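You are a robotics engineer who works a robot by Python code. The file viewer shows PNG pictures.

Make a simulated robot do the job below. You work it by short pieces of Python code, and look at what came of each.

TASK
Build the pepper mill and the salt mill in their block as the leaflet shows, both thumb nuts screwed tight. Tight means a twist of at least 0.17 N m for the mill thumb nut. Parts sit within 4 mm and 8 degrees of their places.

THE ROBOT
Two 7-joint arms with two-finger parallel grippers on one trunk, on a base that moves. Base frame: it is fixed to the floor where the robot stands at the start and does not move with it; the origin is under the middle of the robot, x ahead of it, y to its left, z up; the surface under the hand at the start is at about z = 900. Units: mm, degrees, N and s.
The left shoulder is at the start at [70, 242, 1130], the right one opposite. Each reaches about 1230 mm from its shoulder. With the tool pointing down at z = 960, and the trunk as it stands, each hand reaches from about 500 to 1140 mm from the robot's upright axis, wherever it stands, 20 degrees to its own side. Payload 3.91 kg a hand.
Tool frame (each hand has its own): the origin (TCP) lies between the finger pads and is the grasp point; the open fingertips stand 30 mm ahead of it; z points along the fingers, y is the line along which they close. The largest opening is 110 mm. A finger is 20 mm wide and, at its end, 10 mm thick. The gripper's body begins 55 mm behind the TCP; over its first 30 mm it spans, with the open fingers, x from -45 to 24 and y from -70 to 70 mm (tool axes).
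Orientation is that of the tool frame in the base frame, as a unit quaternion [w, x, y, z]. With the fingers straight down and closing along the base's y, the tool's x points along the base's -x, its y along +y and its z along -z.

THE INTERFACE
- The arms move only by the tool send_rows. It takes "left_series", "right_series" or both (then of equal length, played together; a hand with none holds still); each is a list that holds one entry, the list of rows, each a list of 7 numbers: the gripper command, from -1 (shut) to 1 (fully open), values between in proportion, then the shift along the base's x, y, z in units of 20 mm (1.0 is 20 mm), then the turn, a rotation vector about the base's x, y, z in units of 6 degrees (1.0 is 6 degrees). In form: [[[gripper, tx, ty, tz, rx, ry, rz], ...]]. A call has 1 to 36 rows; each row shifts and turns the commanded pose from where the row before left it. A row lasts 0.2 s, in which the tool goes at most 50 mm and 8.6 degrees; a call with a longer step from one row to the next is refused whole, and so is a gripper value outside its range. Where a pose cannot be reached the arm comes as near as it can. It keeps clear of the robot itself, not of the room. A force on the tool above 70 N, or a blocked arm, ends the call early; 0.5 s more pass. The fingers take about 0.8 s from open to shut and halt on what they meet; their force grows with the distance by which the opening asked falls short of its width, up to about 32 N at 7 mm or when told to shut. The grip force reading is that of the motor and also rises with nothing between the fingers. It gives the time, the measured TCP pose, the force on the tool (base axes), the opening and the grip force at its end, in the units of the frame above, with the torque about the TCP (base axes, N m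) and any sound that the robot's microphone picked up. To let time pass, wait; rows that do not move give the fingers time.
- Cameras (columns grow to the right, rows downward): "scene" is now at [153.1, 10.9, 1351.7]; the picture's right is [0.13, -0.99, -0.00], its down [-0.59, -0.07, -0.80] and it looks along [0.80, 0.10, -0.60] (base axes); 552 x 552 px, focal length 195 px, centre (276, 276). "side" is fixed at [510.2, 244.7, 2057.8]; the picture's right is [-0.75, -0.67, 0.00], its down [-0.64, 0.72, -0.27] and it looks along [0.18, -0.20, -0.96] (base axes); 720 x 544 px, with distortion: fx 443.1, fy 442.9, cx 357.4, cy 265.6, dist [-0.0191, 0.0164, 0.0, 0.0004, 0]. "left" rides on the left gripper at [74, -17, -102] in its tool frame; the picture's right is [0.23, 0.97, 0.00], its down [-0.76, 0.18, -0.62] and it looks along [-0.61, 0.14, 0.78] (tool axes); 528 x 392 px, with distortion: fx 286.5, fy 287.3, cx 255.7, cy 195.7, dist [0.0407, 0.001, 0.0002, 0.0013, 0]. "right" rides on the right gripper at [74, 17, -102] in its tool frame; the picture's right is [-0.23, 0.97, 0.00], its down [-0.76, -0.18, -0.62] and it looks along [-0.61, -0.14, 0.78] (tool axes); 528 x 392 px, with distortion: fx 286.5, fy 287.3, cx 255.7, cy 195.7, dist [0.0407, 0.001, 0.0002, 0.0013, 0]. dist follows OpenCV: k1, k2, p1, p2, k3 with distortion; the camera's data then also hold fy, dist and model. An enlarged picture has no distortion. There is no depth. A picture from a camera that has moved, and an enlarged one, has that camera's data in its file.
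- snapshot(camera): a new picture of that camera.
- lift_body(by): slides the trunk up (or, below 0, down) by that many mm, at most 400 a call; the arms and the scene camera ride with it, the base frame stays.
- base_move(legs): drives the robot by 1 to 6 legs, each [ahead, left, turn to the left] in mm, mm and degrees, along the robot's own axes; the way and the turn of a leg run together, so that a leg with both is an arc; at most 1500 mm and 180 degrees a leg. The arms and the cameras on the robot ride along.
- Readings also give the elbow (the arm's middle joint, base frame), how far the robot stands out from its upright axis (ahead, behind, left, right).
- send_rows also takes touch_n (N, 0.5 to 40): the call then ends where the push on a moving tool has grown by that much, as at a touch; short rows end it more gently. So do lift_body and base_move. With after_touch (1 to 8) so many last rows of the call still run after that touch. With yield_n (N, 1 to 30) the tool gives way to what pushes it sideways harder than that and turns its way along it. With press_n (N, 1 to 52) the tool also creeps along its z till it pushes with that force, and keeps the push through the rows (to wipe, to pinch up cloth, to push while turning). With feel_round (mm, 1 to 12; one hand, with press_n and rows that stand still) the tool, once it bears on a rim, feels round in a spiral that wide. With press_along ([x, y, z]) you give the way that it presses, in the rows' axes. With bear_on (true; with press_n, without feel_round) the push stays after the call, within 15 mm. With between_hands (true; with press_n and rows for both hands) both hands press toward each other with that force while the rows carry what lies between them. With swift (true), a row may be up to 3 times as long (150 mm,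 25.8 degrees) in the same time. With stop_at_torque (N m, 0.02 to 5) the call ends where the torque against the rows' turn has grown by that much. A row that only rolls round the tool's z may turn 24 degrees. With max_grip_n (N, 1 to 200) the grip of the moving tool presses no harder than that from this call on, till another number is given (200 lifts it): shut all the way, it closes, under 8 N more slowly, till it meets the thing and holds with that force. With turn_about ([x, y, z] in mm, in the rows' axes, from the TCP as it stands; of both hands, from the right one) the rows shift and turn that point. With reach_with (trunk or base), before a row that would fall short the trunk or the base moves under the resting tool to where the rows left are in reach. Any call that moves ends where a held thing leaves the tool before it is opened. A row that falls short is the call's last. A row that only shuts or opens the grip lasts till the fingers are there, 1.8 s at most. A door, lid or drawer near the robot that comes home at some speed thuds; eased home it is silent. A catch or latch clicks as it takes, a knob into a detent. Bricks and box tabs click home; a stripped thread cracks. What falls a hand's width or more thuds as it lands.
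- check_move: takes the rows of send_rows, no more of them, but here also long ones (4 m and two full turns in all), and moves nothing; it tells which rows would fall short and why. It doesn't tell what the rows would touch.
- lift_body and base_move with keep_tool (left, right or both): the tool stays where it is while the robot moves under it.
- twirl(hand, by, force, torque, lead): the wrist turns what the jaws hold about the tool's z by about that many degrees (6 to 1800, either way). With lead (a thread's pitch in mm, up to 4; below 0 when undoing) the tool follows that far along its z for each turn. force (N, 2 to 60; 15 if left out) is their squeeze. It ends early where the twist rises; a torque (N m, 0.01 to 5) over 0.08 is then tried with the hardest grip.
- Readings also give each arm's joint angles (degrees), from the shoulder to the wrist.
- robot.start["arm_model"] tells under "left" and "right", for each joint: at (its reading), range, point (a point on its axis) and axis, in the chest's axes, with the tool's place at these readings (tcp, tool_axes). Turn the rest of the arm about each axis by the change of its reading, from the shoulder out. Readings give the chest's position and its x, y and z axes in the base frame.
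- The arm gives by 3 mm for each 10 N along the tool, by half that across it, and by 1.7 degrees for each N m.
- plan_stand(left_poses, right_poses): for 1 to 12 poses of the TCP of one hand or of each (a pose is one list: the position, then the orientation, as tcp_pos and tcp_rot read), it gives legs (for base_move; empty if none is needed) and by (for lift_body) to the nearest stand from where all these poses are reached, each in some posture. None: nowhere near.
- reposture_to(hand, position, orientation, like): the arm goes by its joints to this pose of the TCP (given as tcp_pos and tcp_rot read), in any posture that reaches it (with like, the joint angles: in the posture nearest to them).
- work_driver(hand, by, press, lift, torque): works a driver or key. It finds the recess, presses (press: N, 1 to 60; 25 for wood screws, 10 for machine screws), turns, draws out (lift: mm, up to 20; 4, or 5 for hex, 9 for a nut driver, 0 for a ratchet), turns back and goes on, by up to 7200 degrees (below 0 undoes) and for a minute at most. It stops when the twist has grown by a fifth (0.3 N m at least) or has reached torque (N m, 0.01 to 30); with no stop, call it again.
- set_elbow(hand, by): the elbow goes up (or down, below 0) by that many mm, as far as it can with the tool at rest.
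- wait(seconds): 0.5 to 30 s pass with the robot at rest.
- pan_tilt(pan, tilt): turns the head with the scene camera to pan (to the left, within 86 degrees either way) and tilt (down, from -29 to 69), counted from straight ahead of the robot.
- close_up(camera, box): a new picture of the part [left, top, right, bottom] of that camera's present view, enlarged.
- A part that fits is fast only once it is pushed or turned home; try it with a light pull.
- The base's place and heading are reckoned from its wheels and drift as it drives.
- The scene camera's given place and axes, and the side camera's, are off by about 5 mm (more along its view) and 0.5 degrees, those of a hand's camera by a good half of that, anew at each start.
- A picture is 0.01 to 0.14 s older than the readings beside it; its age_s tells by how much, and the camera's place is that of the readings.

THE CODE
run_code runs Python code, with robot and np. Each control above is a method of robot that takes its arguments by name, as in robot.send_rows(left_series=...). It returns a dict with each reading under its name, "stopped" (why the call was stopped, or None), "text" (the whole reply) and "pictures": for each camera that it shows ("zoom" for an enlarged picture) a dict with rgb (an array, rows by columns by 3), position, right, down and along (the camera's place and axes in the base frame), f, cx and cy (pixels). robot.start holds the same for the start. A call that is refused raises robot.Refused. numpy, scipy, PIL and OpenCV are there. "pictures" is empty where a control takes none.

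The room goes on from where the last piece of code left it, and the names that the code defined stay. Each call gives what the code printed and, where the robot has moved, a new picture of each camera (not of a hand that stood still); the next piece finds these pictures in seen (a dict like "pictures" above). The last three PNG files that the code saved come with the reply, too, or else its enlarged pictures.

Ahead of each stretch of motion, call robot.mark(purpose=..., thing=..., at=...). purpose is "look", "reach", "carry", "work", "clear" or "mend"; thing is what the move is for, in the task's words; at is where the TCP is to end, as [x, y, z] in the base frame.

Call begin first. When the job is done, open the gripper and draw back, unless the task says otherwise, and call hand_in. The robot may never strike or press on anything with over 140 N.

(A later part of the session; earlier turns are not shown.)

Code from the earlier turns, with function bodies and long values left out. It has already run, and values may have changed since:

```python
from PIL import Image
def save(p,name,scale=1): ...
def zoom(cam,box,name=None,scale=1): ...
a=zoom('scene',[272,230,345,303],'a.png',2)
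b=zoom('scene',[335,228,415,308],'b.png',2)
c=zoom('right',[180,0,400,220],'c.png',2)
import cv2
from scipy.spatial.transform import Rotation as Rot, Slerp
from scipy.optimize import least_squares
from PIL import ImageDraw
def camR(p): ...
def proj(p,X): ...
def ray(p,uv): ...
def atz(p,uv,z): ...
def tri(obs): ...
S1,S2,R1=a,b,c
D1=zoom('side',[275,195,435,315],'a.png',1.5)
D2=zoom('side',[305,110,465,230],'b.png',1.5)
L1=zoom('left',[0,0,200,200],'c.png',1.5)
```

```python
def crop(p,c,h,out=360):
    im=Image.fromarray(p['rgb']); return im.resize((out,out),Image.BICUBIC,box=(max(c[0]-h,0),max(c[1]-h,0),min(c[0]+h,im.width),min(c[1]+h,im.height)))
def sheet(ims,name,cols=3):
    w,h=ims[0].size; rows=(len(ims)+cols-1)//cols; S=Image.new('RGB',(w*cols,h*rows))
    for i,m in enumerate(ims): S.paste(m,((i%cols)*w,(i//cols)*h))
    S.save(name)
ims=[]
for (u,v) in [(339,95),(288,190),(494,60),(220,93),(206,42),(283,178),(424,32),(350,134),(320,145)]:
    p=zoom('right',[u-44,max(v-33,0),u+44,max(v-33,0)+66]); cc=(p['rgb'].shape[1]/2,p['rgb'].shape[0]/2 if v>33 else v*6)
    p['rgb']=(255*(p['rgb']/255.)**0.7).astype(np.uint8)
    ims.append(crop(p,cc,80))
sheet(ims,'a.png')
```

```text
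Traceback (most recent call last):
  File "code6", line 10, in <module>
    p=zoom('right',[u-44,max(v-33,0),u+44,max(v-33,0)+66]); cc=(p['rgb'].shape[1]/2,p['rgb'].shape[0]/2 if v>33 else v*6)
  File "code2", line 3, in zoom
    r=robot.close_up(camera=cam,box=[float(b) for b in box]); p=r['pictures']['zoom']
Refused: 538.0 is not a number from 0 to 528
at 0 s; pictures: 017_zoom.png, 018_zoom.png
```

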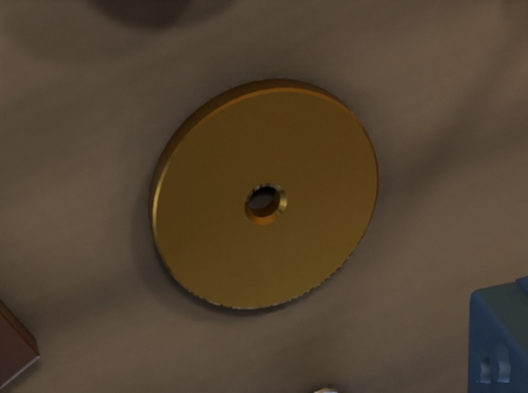

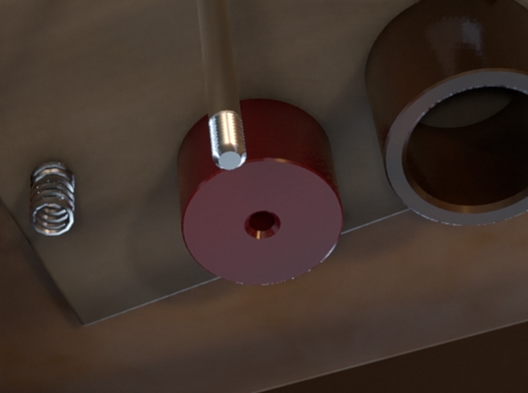

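```python
obs={
 'blue':[(S1,2,(195,299)),(D1,1.5,(138,334))],
 'upL':[(S1,2,(460,272)),(D1,1.5,(224,164))],
 'upD':[(S1,2,(367,443)),(D1,1.5,(360,357)),(L1,1.5,(203,287))],
 'disc1':[(S1,2,(717,347)),(D1,1.5,(352,52)),(R1,2,(982,445)),(L1,1.5,(33,435))],
 'bodyL':[(S1,2,(419,572)),(D1,1.5,(521,440))],
 'ringD':[(S1,2,(979,841)),(D1,1.5,(843,318))],
 'nut1':[(S1,2,(401,877)),(D1,1.5,(672,594))],
 'footL':[(S1,2,(824,599)),(D1,1.5,(622,219)),(R1,2,(971,104))],
 'tipL':[(S1,2,(922,45)),(D1,1.5,(630,61))],
 'fL1':[(S1,2,(712,535)),(D1,1.5,(528,221))],
 'fL2':[(S1,2,(920,546)),(D1,1.5,(617,131)),(R1,2,(873,203))],
 'fL3':[(S1,2,(942,668)),(D1,1.5,(715,213)),(R1,2,(888,29))],
 'fL4':[(S1,2,(722,654)),(D1,1.5,(625,305))],
 'trayA':[(S1,2,(219,1088)),(D1,1.5,(729,770))],
 'trayB':[(D2,1.5,(1048,385)),(R1,2,(-6,98))],
 'trayC':[(D2,1.5,(360,57)),(R1,2,(414,753))],
 'red':[(S2,2,(408,214)),(D2,1.5,(355,180)),(R1,2,(522,694))],
 'bodyD':[(S2,2,(235,208)),(D2,1.5,(291,293)),(R1,2,(656,647))],
 'disc2':[(S2,2,(166,483)),(D2,1.5,(449,554)),(R1,2,(707,339))],
 'knobD':[(S2,2,(300,571)),(D2,1.5,(626,622)),(R1,2,(662,134))],
 'knobL':[(S2,2,(882,662)),(D2,1.5,(888,432)),(R1,2,(227,156))],
 'coneD':[(S2,2,(786,578)),(D2,1.5,(767,352)),(R1,2,(278,336))],
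 'coneL':[(S2,2,(554,811)),(D2,1.5,(832,662))],
 'ringL':[(S2,2,(708,448)),(D2,1.5,(646,258)),(R1,2,(325,494))],
 'nut2':[(S2,2,(237,370)),(D2,1.5,(380,403)),(R1,2,(640,512))],
 'spr1':[(S2,2,(100,344)),(D2,1.5,(319,473)),(R1,2,(751,488))],
 'spr2':[(S2,2,(594,264)),(D2,1.5,(459,115)),(R1,2,(396,690))],
 'footD':[(S2,2,(484,464)),(D2,1.5,(568,381)),(R1,2,(477,430))],
 'tipD':[(D2,1.5,(595,181)),(R1,2,(502,654))],
 'fD1':[(S2,2,(350,442)),(D2,1.5,(493,431)),(R1,2,(570,432))],
 'fD2':[(S2,2,(480,531)),(D2,1.5,(617,452)),(R1,2,(481,335))],
 'fD3':[(S2,2,(620,488)),(D2,1.5,(641,337)),(R1,2,(383,424))],
 'fD4':[(D2,1.5,(517,316)),(R1,2,(472,513))],
}
P0={}
for k,o in obs.items():
    X,e=tri([(p,np.array(uv)/s) for p,s,uv in o]); P0[k]=X; print(k,X,e)
```

```text
blue [885.41  69.43 943.87] [3.65 3.65]
upL [909.08  -4.76 944.71] [3.43 3.43]
upD [812.89  17.65 945.41] [3.27 4.37 1.18]
disc1 [913.63 -82.87 921.49] [2.27 5.39 3.04 1.59]
bodyL [741.89   3.12 953.19] [3.78 3.78]
ringD [ 684.5  -125.27  930.  ] [3.68 3.68]
nut1 [662.17   3.51 924.3 ] [4.49 4.49]
footL [ 782.76 -101.13  923.66] [3.65 5.67 2.8 ]
tipL [ 780.71  -99.28 1077.  ] [2.35 2.35]
fL1 [806.63 -72.75 927.49] [3.62 3.62]
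fL2 [ 809.06 -129.12  923.03] [4.21 5.62 4.33]
fL3 [ 755.69 -128.15  923.54] [3.58 5.24 3.17]
fL4 [753.8  -72.33 927.18] [3.87 3.87]
trayA [601.2   39.17 913.38] [4.69 4.69]
trayB [ 710.59 -432.22  886.07] [0.86 0.86]
trayC [1038.09 -349.51  901.7 ] [2.61 2.61]
red [ 979.54 -283.25  945.71] [2.66 4.36 4.23]
bodyD [ 961.29 -223.06  952.86] [3.12 5.09 3.99]
disc2 [ 843.69 -189.15  921.7 ] [2.88 4.94 3.38]
knobD [ 763.46 -204.88  947.02] [2.91 5.17 3.29]
knobL [ 737.21 -339.87  950.2 ] [1.77 4.92 3.78]
coneD [ 801.95 -344.93  931.4 ] [1.71 4.88 3.87]
coneL [ 689.28 -250.75  934.21] [2.97 2.97]
ringL [ 868.44 -345.34  931.45] [1.86 5.13 4.22]
nut2 [ 910.55 -221.07  923.62] [2.4  4.64 3.28]
spr1 [ 905.21 -176.94  932.15] [3.01 5.05 3.48]
spr2 [ 970.51 -340.54  937.01] [1.84 4.06 3.57]
footD [ 856.87 -280.46  927.72] [2.28 5.03 3.78]
tipD [ 861.67 -283.81 1067.51] [3.22 3.22]
fD1 [ 866.59 -244.24  925.7 ] [3.25 6.63 4.3 ]
fD2 [ 820.91 -270.88  926.4 ] [3.05 6.19 4.86]
fD3 [ 846.12 -315.55  929.27] [2.07 4.41 3.99]
fD4 [ 898.22 -292.62  913.21] [2.91 2.91]
at 0 s; pictures: none, as the robot has not moved
```

```python
def zoom_at(cam,uv,mag=6):
    H,W={'scene':(552,552),'side':(544,720)}.get(cam,(392,528))
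    w,h=W/mag,H/mag
    l=min(max(uv[0]-w/2,0),W-w); t=min(max(uv[1]-h/2,0),H-h)
    return zoom(cam,[l,t,l+w,t+h])
def gam(p,g=0.6):
    q=dict(p); q['rgb']=(255*(p['rgb']/255.)**g).astype(np.uint8); return q
def Rq(q): return Rot.from_quat([q[1],q[2],q[3],q[0]])
def qR(R): q=R.as_quat(); return [float(q[3]),float(q[0]),float(q[1]),float(q[2])]
st=robot.start
Tp=np.array(st['right_tcp_pos']); TR=Rq(st['right_tcp_rot'])
F1=zoom_at('right',(150,180),5); F2=zoom_at('right',(392,135),5)
def marks(p,X,scale=2,col=(255,0,0),im=None,r=3):
    if im is None: im=Image.fromarray(p['rgb']).resize((int(p['rgb'].shape[1]*scale),int(p['rgb'].shape[0]*scale)),Image.BICUBIC)
    d=ImageDraw.Draw(im)
    for uv in np.atleast_2d(proj(p,X))*scale:
        d.line([uv[0]-r,uv[1],uv[0]+r,uv[1]],fill=col); d.line([uv[0],uv[1]-r,uv[0],uv[1]+r],fill=col)
    return im
pts=np.array([[sx*10,sy*55,z] for sx in(-1,1) for sy in(-1,1) for z in (30,20,10,0)])
W=Tp+TR.apply(pts)
marks(gam(F1),W).save('a.png'); marks(gam(F2),W).save('b.png')
G1=zoom('side',[400,60,500,170]); marks(gam(G1),W,1.5).save('c.png')
```

```text
at 0 s; pictures: a.png, b.png, c.png
```

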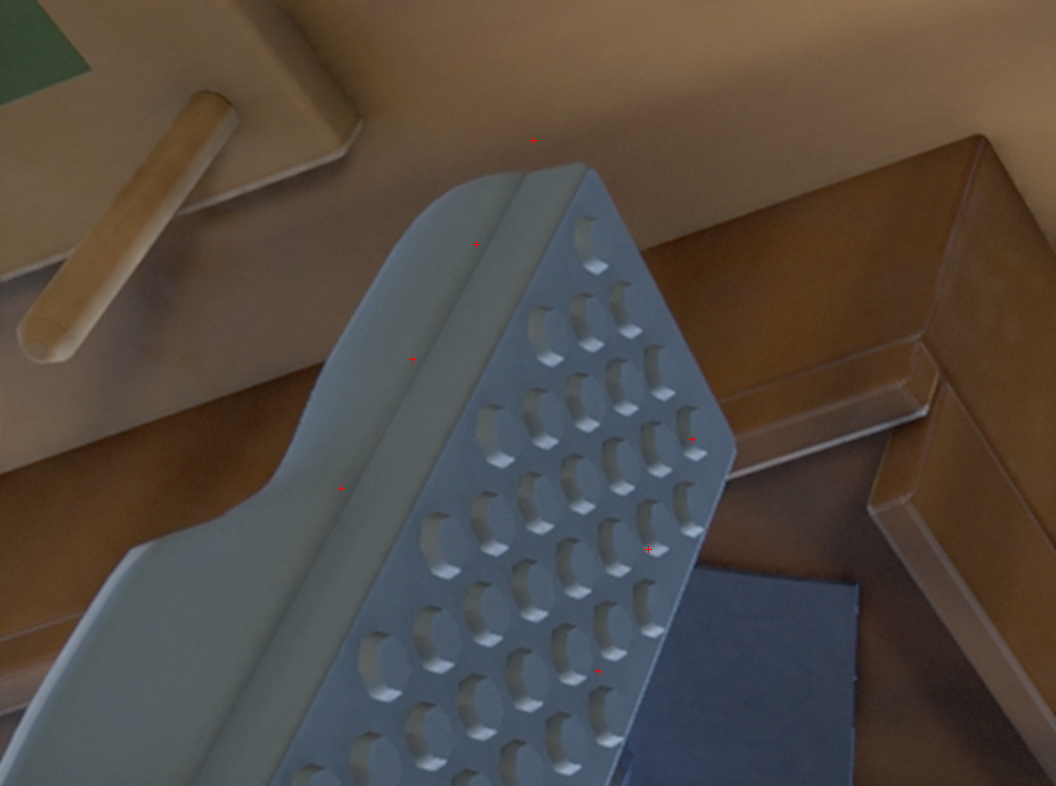

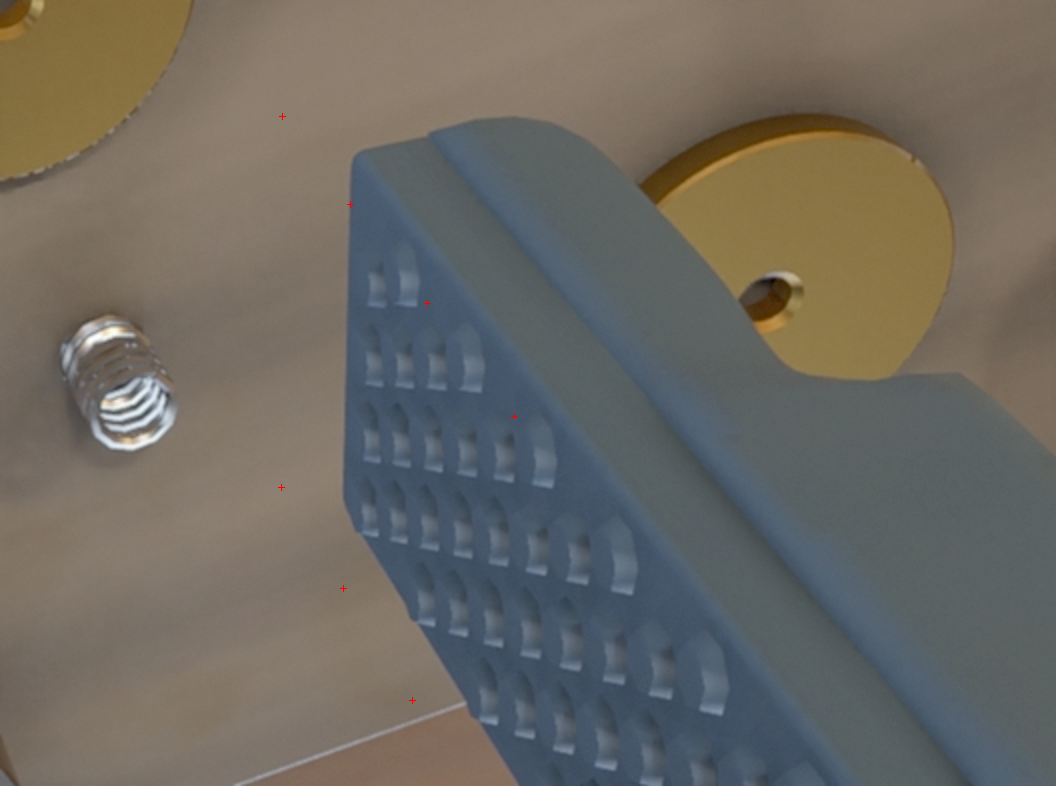

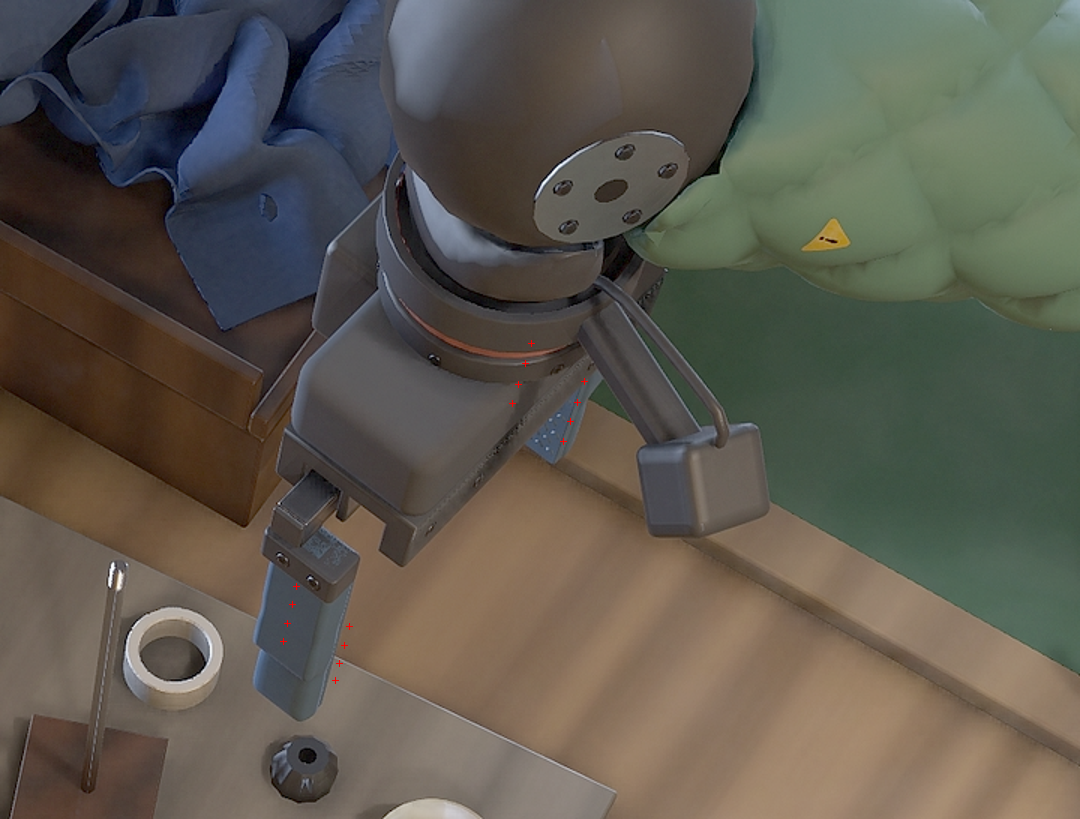

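```python
G2=zoom('scene',[370,115,470,215]); marks(gam(G2),W,2).save('a.png')
Lp=np.array(st['left_tcp_pos']); LR=Rq(st['left_tcp_rot']); WL=Lp+LR.apply(pts)
G3=zoom('scene',[182,135,274,227]); marks(gam(G3),WL,2).save('b.png')
G4=zoom('left',[60,80,440,200]); marks(gam(G4),WL,2).save('c.png')
```

```text
at 0 s; pictures: a.png, b.png, c.png
```

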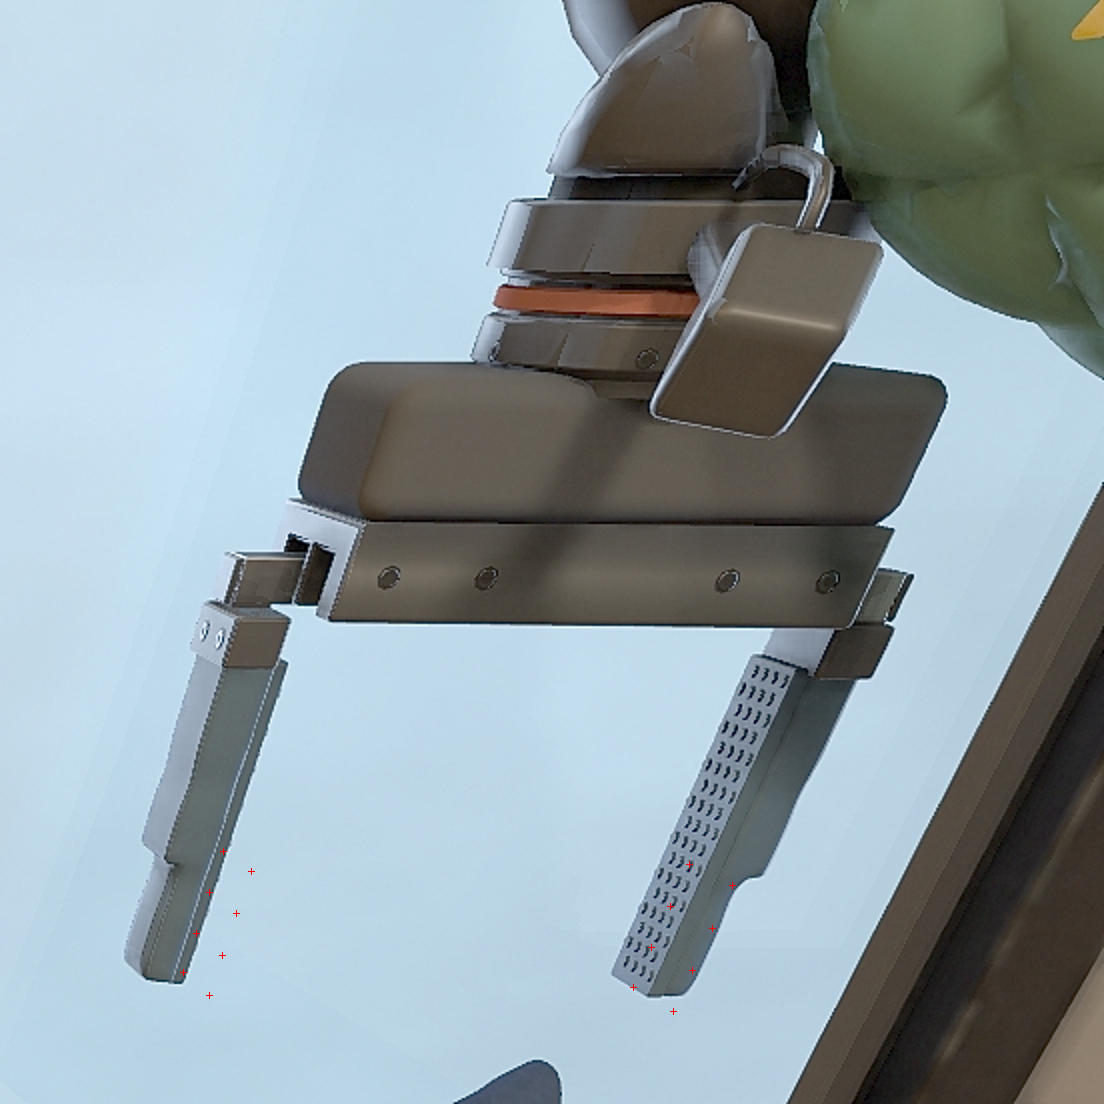

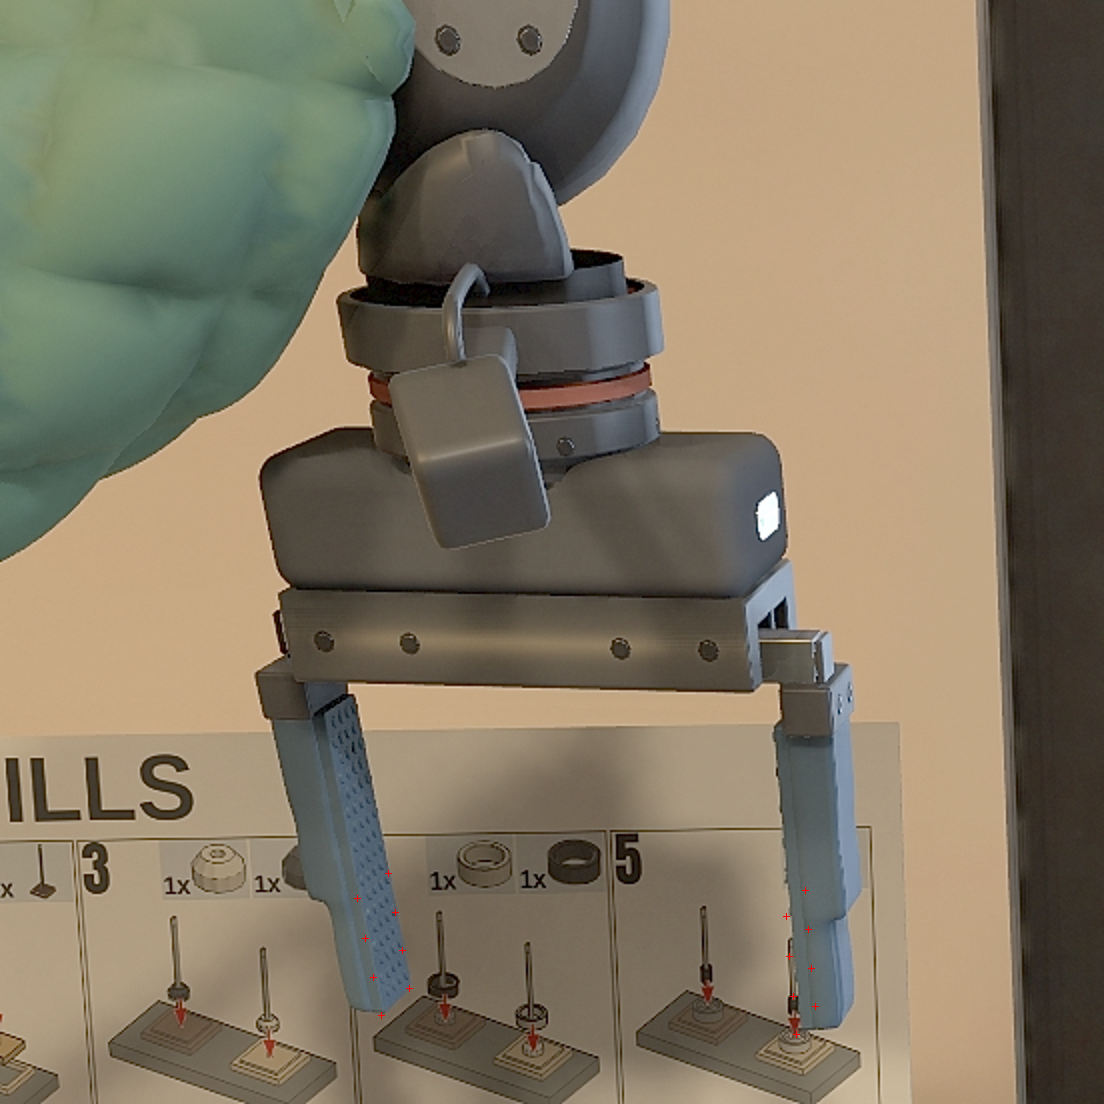

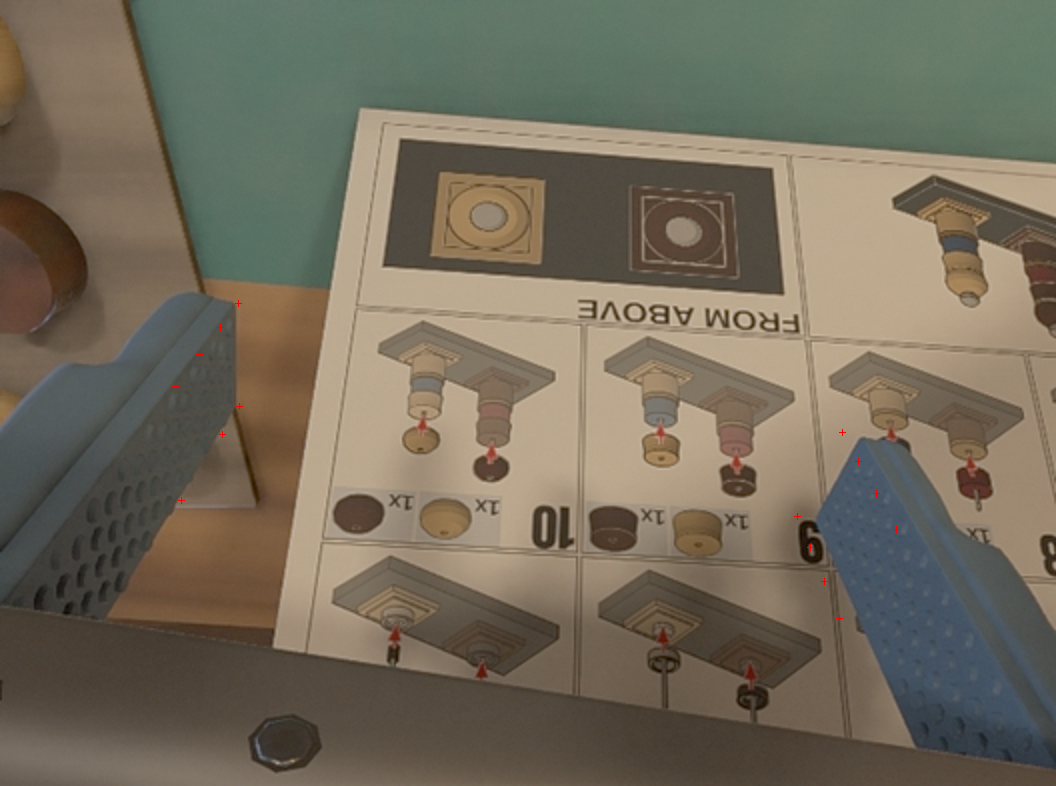

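```python
B1=zoom('scene',[150,275,260,340]); B2=zoom('side',[280,320,400,470])
for p in (S1,S2,G2,G3,B1): p['cam']='scene'
for p in (D1,D2,G1,B2): p['cam']='side'
for p in (R1,F1,F2): p['cam']='right'
for p in (L1,G4): p['cam']='left'
obs.update({
 'sA':[(B1,2,(647,408)),(B2,1.5,(450,320))],
 'sB':[(B1,2,(867,373)),(B2,1.5,(508,174))],
 'sC':[(B1,2,(887,521)),(B2,1.5,(652,231))],
 'sD':[(B1,2,(648,562)),(B2,1.5,(596,378))],
 'pA':[(B1,2,(221,478)),(B2,1.5,(338,604))],
 'pB':[(B1,2,(461,440)),(B2,1.5,(399,449))],
 'pC':[(B1,2,(441,597)),(B2,1.5,(546,507))],
 'pD':[(B1,2,(181,642)),(B2,1.5,(487,665))],
 'bA':[(B1,2,(140,491)),(B2,1.5,(293,657))],
 'bB':[(B1,2,(952,361)),(B2,1.5,(510,110))],
 'bC':[(B1,2,(998,592)),(B2,1.5,(727,193))],
 'bD':[(B1,2,(60,759)),(B2,1.5,(520,754))],
})
OBS=[]  # (name, picture, uv, sigma_px)
for k,o in obs.items():
    for p,s,uv in o: OBS.append((k,p,np.array(uv)/s,(3.0 if k[:3] in('nut','spr','tip') or k=='trayB' else 1.0)))
# known tool points: (pose pos, pose R, (sx,sy,opening), picture, uv)
FING=[(Tp,TR,(1,-1,110),F1,np.array((591,164))/2),(Tp,TR,(-1,-1,110),F1,np.array((738,451))/2),
      (Tp,TR,(1,1,110),F2,np.array((354,153))/2),(Tp,TR,(-1,1,110),F2,np.array((343,500))/2),
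      (Tp,TR,(1,-1,110),G2,np.array((652,997))/2),(Tp,TR,(-1,-1,110),G2,np.array((611,973))/2),(Tp,TR,(1,1,110),G2,np.array((181,984))/2),
      (Lp,LR,(1,1,110),G3,np.array((381,1012))/2),(Lp,LR,(-1,1,110),G3,np.array((410,988))/2),(Lp,LR,(1,-1,110),G3,np.array((802,1028))/2),
      (Lp,LR,(1,-1,110),G4,np.array((235,301))/2),(Lp,LR,(-1,-1,110),G4,np.array((237,401))/2),(Lp,LR,(1,1,110),G4,np.array((862,437))/2),(Lp,LR,(-1,1,110),G4,np.array((817,519))/2)]
CAMS=['scene','side','right','left']
CAL={c:np.zeros(6) for c in CAMS}
def cor(p,cal=None):
    d=(cal or CAL)[p['cam']]; R=camR(p); q=dict(p)
    q['position']=np.array(p['position'],float)+R@d[:3]; R2=R@Rot.from_rotvec(np.radians(d[3:])).as_matrix()
    q['right'],q['down'],q['along']=R2.T; return q
PT={}
def bundle(verbose=True):
    names=sorted({o[0] for o in OBS if sum(1 for x in OBS if x[0]==o[0])>1})
    X0=np.array([tri([(cor(p),uv) for k,p,uv,s in OBS if k==n])[0] for n in names]); idx={n:i for i,n in enumerate(names)}
    pics={}
    for k,p,uv,s in OBS:
        if k in idx: pics.setdefault(id(p),[p,[],[],[]]); e=pics[id(p)]; e[1].append(idx[k]); e[2].append(uv); e[3].append(s)
    def res(x):
        cal={c:x[6*i:6*i+6] for i,c in enumerate(CAMS)}; w=x[24]; X=x[25:].reshape(-1,3); r=[]
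        for p,ii,uv,s in pics.values():
            r.append(((np.atleast_2d(proj(cor(p,cal),X[ii]))-np.array(uv))/np.array(s)[:,None]).ravel())
        for P,R,(sx,sy,op),p,uv in FING:
            r.append((proj(cor(p,cal),P+R.apply([sx*w,sy*op/2,30]))-uv)/1.5)
        for c in CAMS:
            h=c in('left','right'); r.append(cal[c]/np.array([3,3,3,.3,.3,.3] if h else [5,5,7,.5,.5,.5]))
        r.append([(w-9.5)/1])
        return np.concatenate(r)
    s=least_squares(res,np.r_[np.concatenate([CAL[c] for c in CAMS]),9.5,X0.ravel()],loss='soft_l1',f_scale=1.5)
    for i,c in enumerate(CAMS): CAL[c]=s.x[6*i:6*i+6].copy()
    for n in names: PT[n]=s.x[25+3*idx[n]:28+3*idx[n]].copy()
    print('cost',s.cost,'n',len(s.fun),'w',s.x[24]); print(CAL)
    if verbose:
        for n in names: print(n,PT[n],[np.round(proj(cor(p),PT[n])-uv,1).tolist() for k,p,uv,s in OBS if k==n])
    print('fing',[np.round(proj(cor(p),P+R.apply([sx*s.x[24],sy*op/2,30]))-uv,1).tolist() for P,R,(sx,sy,op),p,uv in FING])
bundle()
```

```text
cost 31.751184367699768 n 273 w 9.490061571135584
{'scene': array([ 0.64,  0.17, -6.83, -0.32, -0.03,  0.36]), 'side': array([ 1.24, -2.73, -0.02,  0.24,  0.11, -0.24]), 'right': array([-3.32, -2.09,  0.37, -0.38,  0.13, -0.09]), 'left': array([-1.32, -0.51,  5.72,  0.17, -0.12, -0.04])}
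bA [547.57 421.91 919.59] [[0.6, -0.2], [-0.0, 0.7]]
bB [639.97 181.5  918.51] [[-0.1, 0.0], [0.0, -0.1]]
bC [538.95 141.75 917.23] [[-0.3, 0.1], [0.1, -0.3]]
bD [446.63 383.45 919.68] [[-0.2, 0.1], [-0.0, -0.3]]
blue [888.87  64.79 938.36] [[0.2, -0.0], [-0.1, 0.1]]
bodyD [ 965.58 -228.72  947.52] [[-0.5, 0.2], [0.5, -0.4], [0.1, 0.1]]
bodyL [745.03  -2.28 947.14] [[0.3, -0.1], [-0.2, 0.3]]
coneD [ 806.25 -353.63  922.84] [[-0.2, -0.1], [0.1, 0.3], [-0.4, 0.3]]
coneL [ 695.04 -262.12  922.71] [[-0.1, 0.0], [0.1, -0.1]]
disc1 [916.58 -86.76 916.53] [[-0.1, -0.5], [-0.0, 0.3], [-0.4, 0.3], [0.1, -0.5]]
disc2 [ 846.27 -194.56  916.73] [[0.3, -0.2], [-0.4, 0.4], [-0.2, -0.1]]
fD1 [ 870.32 -250.62  919.64] [[-1.4, 0.2], [0.6, -2.7], [0.0, -0.8]]
fD2 [ 824.26 -277.37  920.12] [[-0.1, 0.6], [0.5, -1.3], [1.6, -0.1]]
fD3 [ 850.85 -323.36  921.24] [[0.6, 0.0], [-0.1, 1.2], [0.2, 1.0]]
fD4 [ 897.17 -296.    921.49] [[-0.0, -0.1], [0.0, -0.1]]
fL1 [811.4  -79.49 919.48] [[0.0, -0.0], [-0.0, 0.0]]
fL2 [ 810.61 -133.44  919.92] [[0.5, 1.0], [0.4, -0.3], [3.4, 1.1]]
fL3 [ 757.03 -133.05  919.84] [[0.5, 0.4], [0.1, 0.1], [0.8, 0.5]]
fL4 [758.1  -79.12 919.14] [[-0.1, 0.0], [0.1, -0.1]]
footD [ 860.96 -287.47  920.67] [[-0.1, -0.2], [-0.1, 0.1], [-0.5, -0.2]]
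footL [ 783.99 -105.96  920.13] [[-0.6, -0.2], [-0.3, -1.0], [-0.6, -1.2]]
knobD [ 765.31 -210.57  942.5 ] [[-0.1, -0.2], [-0.2, 0.1], [-0.3, -0.2]]
knobL [ 740.13 -348.2   942.72] [[-0.1, -0.2], [-0.2, 0.5], [-0.6, 0.1]]
nut1 [664.7  -2.  917.6] [[-0.1, 0.0], [0.1, -0.1]]
nut2 [ 914.34 -226.98  917.7 ] [[0.0, -0.7], [-0.5, 0.5], [-1.1, -0.6]]
pA [547.85 391.59 928.39] [[0.5, -0.2], [-0.0, 0.6]]
pB [573.58 325.59 927.52] [[-0.8, 0.2], [0.1, -1.0]]
pC [507.62 299.87 928.99] [[-0.3, 0.1], [0.0, -0.4]]
pD [482.25 365.57 929.54] [[-0.0, 0.0], [0.0, -0.1]]
red [ 985.47 -290.11  938.7 ] [[0.5, -0.0], [-0.4, 0.4], [0.0, 0.1]]
ringD [ 688.85 -133.3   920.76] [[0.0, -0.0], [-0.0, 0.0]]
ringL [ 874.01 -354.07  922.55] [[-0.4, 0.1], [0.4, -0.3], [0.0, -0.0]]
sA [594.33 270.24 928.76] [[0.6, -0.2], [-0.1, 0.6]]
sB [619.54 204.21 928.48] [[-0.1, 0.0], [0.0, -0.1]]
sC [552.95 178.63 928.88] [[-0.4, 0.1], [0.1, -0.4]]
sD [528.07 244.38 929.15] [[0.2, -0.1], [-0.0, 0.3]]
spr1 [ 908.15 -182.1   927.44] [[-0.1, -0.1], [-0.1, -0.0], [-0.2, -0.3]]
spr2 [ 977.93 -349.29  928.02] [[-0.1, -0.4], [-0.3, 0.5], [-1.0, -0.0]]
tipD [ 862.2  -288.11 1070.51] [[0.0, 0.2], [-0.1, 0.2]]
tipL [ 785.16 -106.02 1071.97] [[0.5, -0.1], [-0.4, 0.5]]
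trayA [602.7   34.26 907.19] [[0.3, -0.1], [-0.2, 0.4]]
trayB [ 708.91 -421.17  923.01] [[-1.7, -0.4], [-1.1, -1.0]]
trayC [1039.24 -353.6   905.96] [[-0.0, 0.4], [-0.3, 0.6]]
upD [817.19  12.87 937.96] [[-0.0, 0.2], [-0.1, 0.2], [-0.3, 0.3]]
upL [913.81 -10.35 937.99] [[0.1, -0.0], [-0.0, 0.1]]
fing [[0.1, 1.3], [0.3, -1.3], [-0.8, -0.9], [0.5, 0.5], [-1.5, -0.7], [0.5, 0.0], [4.4, -0.7], [1.3, 0.2], [0.1, -0.8], [-3.4, 0.4], [0.6, 0.0], [-0.2, 1.2], [-0.2, -0.7], [-0.2, -0.4]]
at 0 s; pictures: 025_zoom.png, 026_zoom.png
```

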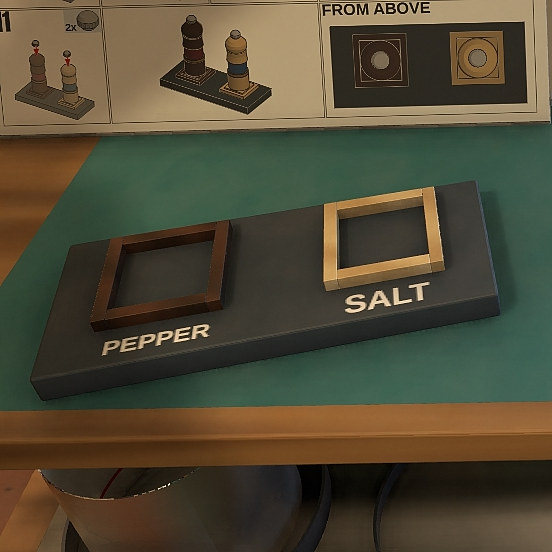

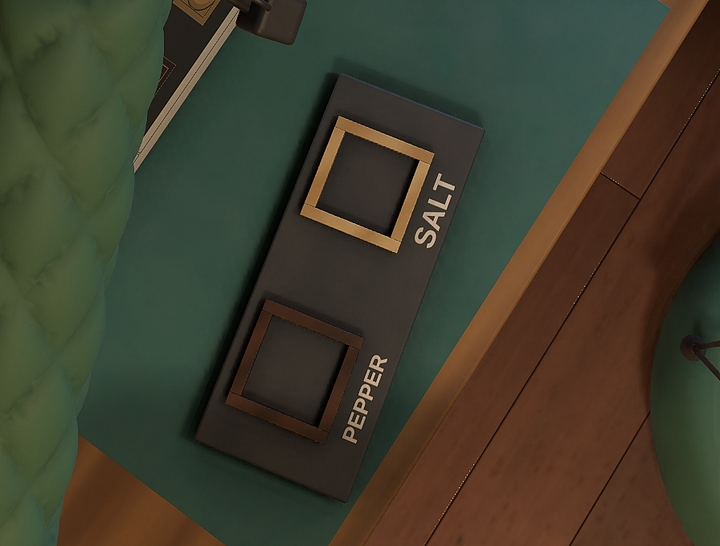

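```python
sc=dict(st['pictures']['scene'],cam='scene'); sd=dict(st['pictures']['side'],cam='side')
print('leaf bottom',atz(cor(sc),(260,277),901),atz(cor(sc),(149,280),901))
print('leaf top right',tri([(cor(sc),(257,195)),(cor(sd),(250,247))]),'top left',atz(cor(sd),(119,421),1110))
print('box corner',atz(cor(S2),(914/2,480/2),900),atz(cor(S2),(603/2,172/2),900), tri([(cor(S2),(1028/2,212/2)),(cor(G1),(262/1.5,375/1.5))]))
print('table front',atz(cor(sc),(81,340),900),atz(cor(sc),(480,333),900),'wall',atz(cor(sc),(60,345),0),atz(cor(sc),(200,420),0))
def ori(phi,th):
    f,t=np.radians([phi,th]); z=np.array([np.sin(t)*np.cos(f),np.sin(t)*np.sin(f),-np.cos(t)]); x=np.array([np.cos(t)*np.cos(f),np.cos(t)*np.sin(f),np.sin(t)])
    return Rot.from_matrix(np.array([x,np.cross(z,x),z]).T)
def mj(s): s=np.clip(s,0,1); return s-np.sin(2*np.pi*s)/(2*np.pi)*0.85
def trap(s,a=0.3):
    s=np.clip(s,0,1); v=1/(1-a)
    return np.where(s<a,v*s*s/(2*a),np.where(s>1-a,1-v*(1-s)**2/(2*a),v*(s-a/2)))
def path(p0,R0,moves,turns=(),N=None):
    """moves: (delta,start,len) overlapping strokes; turns: (rotvec deg in base,start,len), applied in order"""
    N=N or int(np.ceil(max([m[1]+m[2] for m in list(moves)+list(turns)])))
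    P=[];Rs=[]
    for t in range(N+1):
        P.append(np.array(p0,float)+sum(np.array(d,float)*trap((t-s)/n) for d,s,n in moves))
        R=R0
        for rv,s,n in turns: R=Rot.from_rotvec(np.radians(rv)*trap((t-s)/n))*R
        Rs.append(R)
    return np.array(P),Rs
def rows(P,Rs,g):
    out=[]
    for i in range(1,len(P)):
        gi=g[i-1] if np.ndim(g) else g
        out.append([float(np.clip(gi/55-1,-1,1))]+((P[i]-P[i-1])/20).tolist()+(np.degrees((Rs[i]*Rs[i-1].inv()).as_rotvec())/6).tolist())
    a=np.array(out); assert np.linalg.norm(a[:,1:4],axis=1).max()<=2.5 and np.linalg.norm(a[:,4:],axis=1).max()*6<=8.6,(np.linalg.norm(a[:,1:4],axis=1).max()*20,np.linalg.norm(a[:,4:],axis=1).max()*6)
    return out
def rv(Ra,Rb): return np.degrees((Rb*Ra.inv()).as_rotvec())
def pose(X,phi,th=30,g=(0,0,20)):
    R=ori(phi,th); return np.array(X,float)-R.apply(g),R
SP={'L':np.array([573.7,224.4]),'D':np.array([527.8,345.7])}
def pl(p,R): return list(map(float,p))+qR(R)
tests=[pose([*SP['L'],940],45),pose([*SP['D'],940],45),pose([*SP['L'],1110],45),pose([*SP['D'],1110],45),pose([*SP['D'],1085],60,0),pose([985,-290,925],45),pose([978,-349,918],45),pose([889,65,925],45),pose([665,-2,915],60,0),pose([914,-227,915],90,0)]
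print(robot.plan_stand(right_poses=[pl(*t) for t in tests]))
# first move
p1,R1_=pose([784.5,-106,1105],23.3)
tv=rv(ori(23.3,0),R1_)
Pr,Rr=path(Tp,TR,[(np.r_[(p1-Tp)[:2],0],0,24),([0,0,(p1-Tp)[2]],4,22)],[([0,0,-156.7],0,27),(tv,0,22)])
print(np.linalg.norm(rv(Rr[-1],R1_)))
# left park: camera under the tool, looking at both shafts
RL=ori(86,-46); Cl=np.array([665,660,1120.]); pL=Cl-RL.apply([74,-17,-102]); print(pL,RL.apply([-0.61,0.14,0.78]))
Pl,Rl=path(Lp,LR,[((pL-Lp)*[1,1,0],0,24),((pL-Lp)*[0,0,1],10,17)],[([0,0,-94],0,24),(rv(ori(86,0),RL),2,25)])
print(np.linalg.norm(rv(Rl[-1],RL)))
rr=rows(Pr,Rr,np.linspace(110,40,27)); rl=rows(Pl,Rl,110)
print(robot.check_move(right_series=[rr],left_series=[rl])['text'])
```

```text
leaf bottom [732.75 147.03 901.  ] [666.35 563.82 901.  ]
leaf top right (array([ 879.23,  170.68, 1164.69]), array([0.23, 0.23])) top left [ 832.    604.64 1110.  ]
box corner [ 899.88 -429.8   900.  ] [1105.07 -396.46  900.  ] (array([ 904.85, -430.93,  989.1 ]), array([0.19, 0.19]))
table front [399.02 580.26 900.  ] [ 550.34 -508.51  900.  ] wall [ 834.56 1832.09    0.  ] [491.59 509.74   0.  ]
{'stopped': None, 'text': 'legs: [[75.0, 0.0, 0.0]]\nby: 0.0', 'legs': [[75.0, 0.0, 0.0]], 'by': 0.0, 'pictures': {}}
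0.16205682887046038
[ 673.25  534.34 1102.38] [ 0.07 -0.99 -0.1 ]
6.361109362927032e-15
every row is in reach
at 0 s; pictures: scene, side
```

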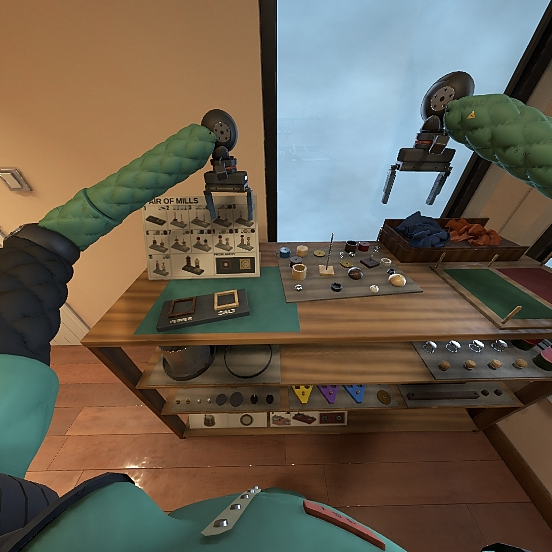

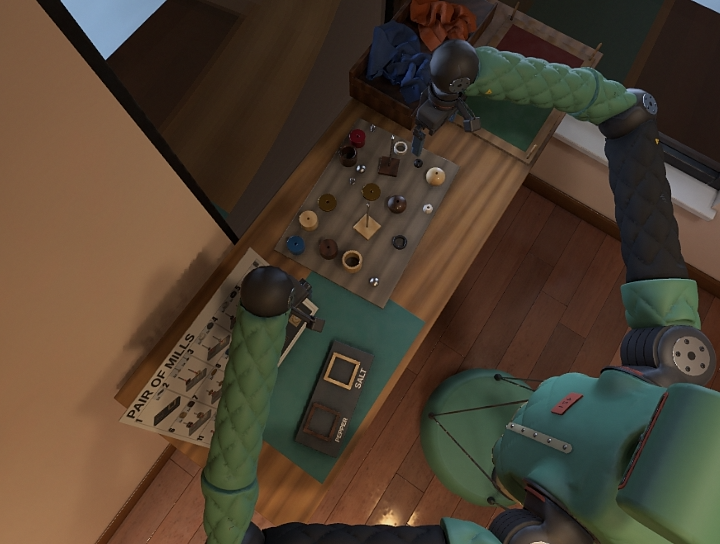

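```python
for t in tests:
    r=robot.plan_stand(right_poses=[pl(*t)]); print(t[0],r['legs'],r['by'])
def longrows(p0,R0,ps):
    out=[]
    for p,R in ps:
        out.append([0.]+((p-p0)/20).tolist()+(rv(R0,R)/6).tolist()); p0,R0=p,R
    return out
for t in tests:
    print(t[0].round(),robot.check_move(right_series=[longrows(Tp,TR,[(p1,ori(100,15)),(p1,R1_),t])])['text'])
```

```text
[566.63 217.33 957.32] [] 0.0
[520.73 338.63 957.32] [] 0.0
[ 566.63  217.33 1127.32] [] 0.0
[ 520.73  338.63 1127.32] [] 0.0
[ 527.8  345.7 1105. ] [] 100.0
[ 977.93 -297.07  942.32] [[75.0, 0.0, 0.0]] 0.0
[ 970.93 -356.07  935.32] [[75.0, 0.0, 0.0]] 0.0
[881.93  57.93 942.32] [] 0.0
[665.  -2. 935.] [] 0.0
[ 914. -227.  935.] [] 0.0
[567. 217. 957.] every row is in reach
[521. 339. 957.] every row is in reach
[ 567.  217. 1127.] every row is in reach
[ 521.  339. 1127.] every row is in reach
[ 528.  346. 1105.] right hand would fall short: row 3 (row 3: the arm would meet the other arm; short by 65.0 mm and 6.0 degrees; the last pose is in reach with the trunk moved by 50.0 mm; with reach_with the robot looks for a place from which the rows are in reach)
[ 978. -297.  942.] every row is in reach
[ 971. -356.  935.] every row is in reach
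[882.  58. 942.] every row is in reach
[665.  -2. 935.] every row is in reach
[ 914. -227.  935.] every row is in reach
at 0 s; pictures: scene, side
```

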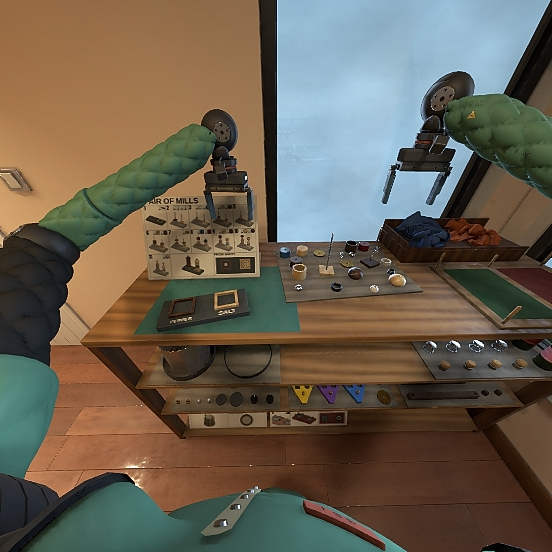

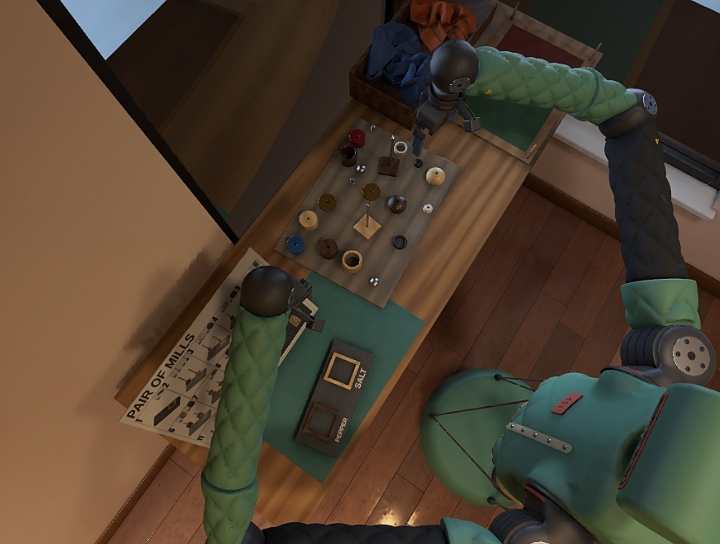

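```python
RL=ori(79,-46); Cl=np.array([620,660,1120.]); pL=Cl-RL.apply([74,-17,-102]); print(pL)
Pl,Rl=path(Lp,LR,[((pL-Lp)*[1,0,0],0,14),((pL-Lp)*[0,1,0],0,24),((pL-Lp)*[0,0,1],10,17)],[([0,0,-101],0,24),(rv(ori(79,0),RL),2,25)])
rl=rows(Pl,Rl,110)
chk=robot.check_move(right_series=[rr],left_series=[rl])['text']; print(chk)
assert 'every row' in chk
robot.mark(purpose='reach',thing='salt mill foot with shaft',at=p1.tolist())
r=robot.send_rows(right_series=[rr],left_series=[rl]); print(r['text'])
CMD=[Pr[-1].copy(),Rr[-1]]
print(CMD[0],np.array(r['right_tcp_pos'])-CMD[0],rv(CMD[1],Rq(r['right_tcp_rot'])))
```

```text
[ 612.88  534.27 1102.38]
every row is in reach
clock: 6.5
left_tcp_pos: [611.0, 534.6, 1103.2]
left_tcp_rot: [0.248, 0.711, 0.586, -0.3]
left_wrist_force: [0.3, -0.2, 0.3]
left_torque: [-0.02, 0.0, 0.01]
left_opening: 110.0
left_gripper_force: 0.1
left_joint angles: [81.5, 85.0, -68.5, 102.7, 137.4, -93.8, -76.5]
left_elbow: [151.5, 779.1, 1131.1]
right_tcp_pos: [774.5, -109.8, 1122.9]
right_tcp_rot: [-0.051, 0.947, 0.194, 0.252]
right_wrist_force: [0.1, 0.2, 0.0]
right_torque: [0.0, 0.02, 0.0]
right_opening: 39.7
right_gripper_force: 0.0
right_joint angles: [98.2, 44.8, -81.5, 113.3, -100.9, 79.7, 46.7]
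right_elbow: [474.6, -595.7, 1190.6]
left joints allow a turn about the tool's z of: [90.0, -250.0]
right joints allow a turn about the tool's z of: [130.0, -220.0]
trunk travel left (down, up): [-575.0, 365.0]
robot x, y, heading: [0.0, 2.8, 0.1]
stands out: [807.0, 270.0, 857.0, 678.0]
chest position: [7.9, 3.0, 1129.2]
chest axes: [[1.0, 0.0, -0.0078], [0.0, 1.0, -0.0025], [0.0078, 0.0025, 1.0]]
head pan, tilt: [7.2, 36.1]
[ 775.32 -109.96 1122.32] [-0.82  0.16  0.58] [-0.14  0.3  -0.26]
at 6 s; pictures: scene, right, left, side
```

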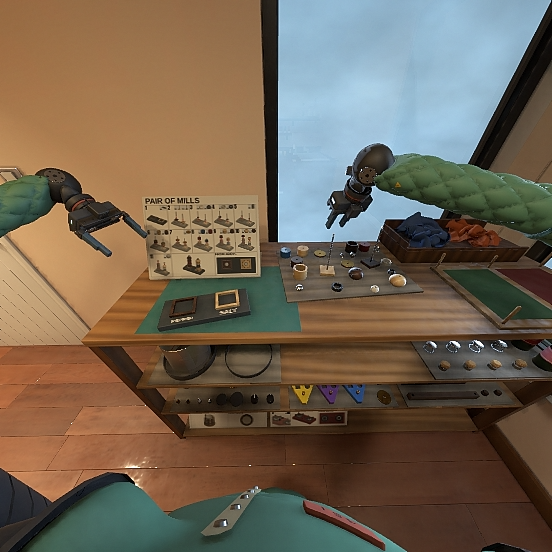

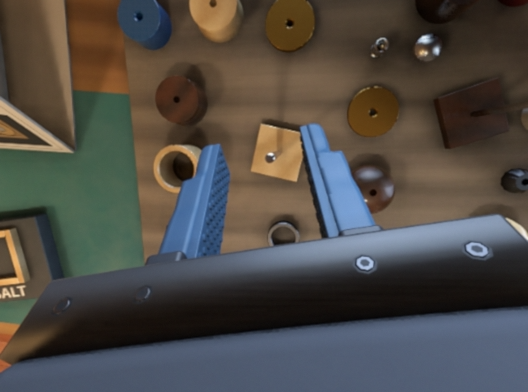

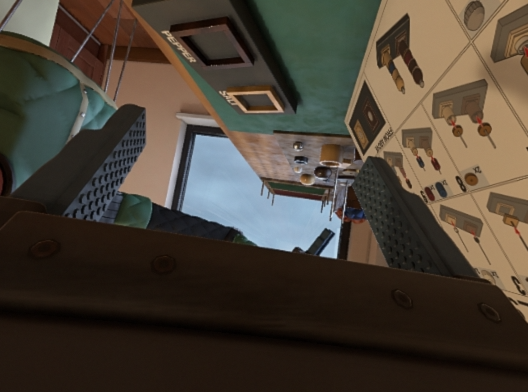

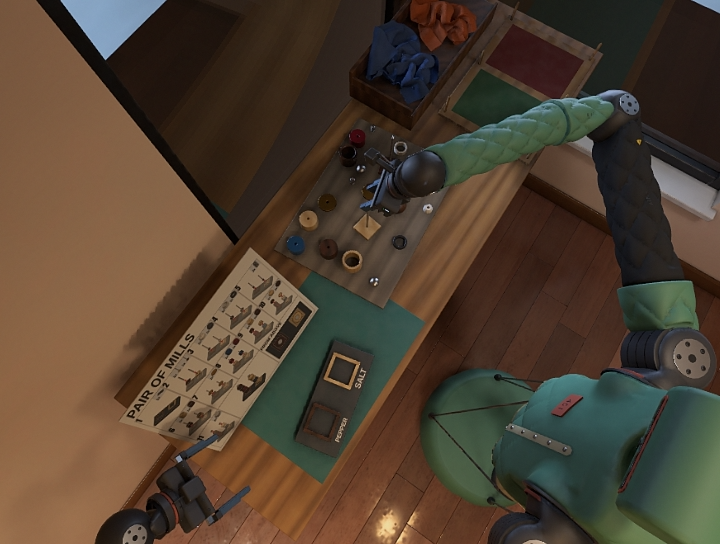

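```python
def zoom(cam,box,name=None,scale=1):
    r=robot.close_up(camera=cam,box=[float(b) for b in box]); p=r['pictures']['zoom']; p['cam']=cam
    if name: save(p,name,scale)
    return p
def view(cam):
    p=robot.snapshot(camera=cam)['pictures'][cam]; p['cam']=cam; return p
z=zoom('scene',[186,198,260,236]); Image.fromarray(gam(z,0.8)['rgb'][130:440]).resize((1380,775),Image.LANCZOS).save('a.png')
H1=zoom('right',[110,0,374,196]); H2=zoom('right',[264,0,528,196])
names=[k for k in PT]
marks(cor(gam(H1,0.8)),[PT[k] for k in names],2,r=5).save('b.png'); marks(cor(gam(H2,0.8)),[PT[k] for k in names],2,r=5).save('c.png')
for H in (H1,H2):
    print({k:(proj(cor(H),PT[k])*2).round().tolist() for k in names if np.all(np.abs(proj(cor(H),PT[k])-[264,196])<[264,196])})
```

```text
{'blue': [110.0, 73.0], 'bodyL': [260.0, 674.0], 'disc1': [708.0, 96.0], 'disc2': [1045.0, 449.0], 'fL1': [598.0, 492.0], 'fL2': [789.0, 535.0], 'fL3': [743.0, 724.0], 'fL4': [559.0, 679.0], 'footL': [670.0, 610.0], 'knobD': [1048.0, 768.0], 'tipL': [635.0, 626.0], 'upD': [260.0, 396.0], 'upL': [406.0, 19.0]}
{'coneD': [1031.0, 730.0], 'disc1': [103.0, 92.0], 'disc2': [444.0, 449.0], 'fD1': [694.0, 396.0], 'fD2': [743.0, 597.0], 'fD3': [967.0, 531.0], 'fD4': [920.0, 319.0], 'fL2': [184.0, 537.0], 'fL3': [137.0, 728.0], 'footD': [833.0, 462.0], 'footL': [64.0, 613.0], 'knobD': [447.0, 773.0], 'nut2': [650.0, 199.0], 'spr1': [475.0, 179.0], 'tipL': [28.0, 629.0]}
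at 6 s; pictures: a.png, b.png, c.png
```

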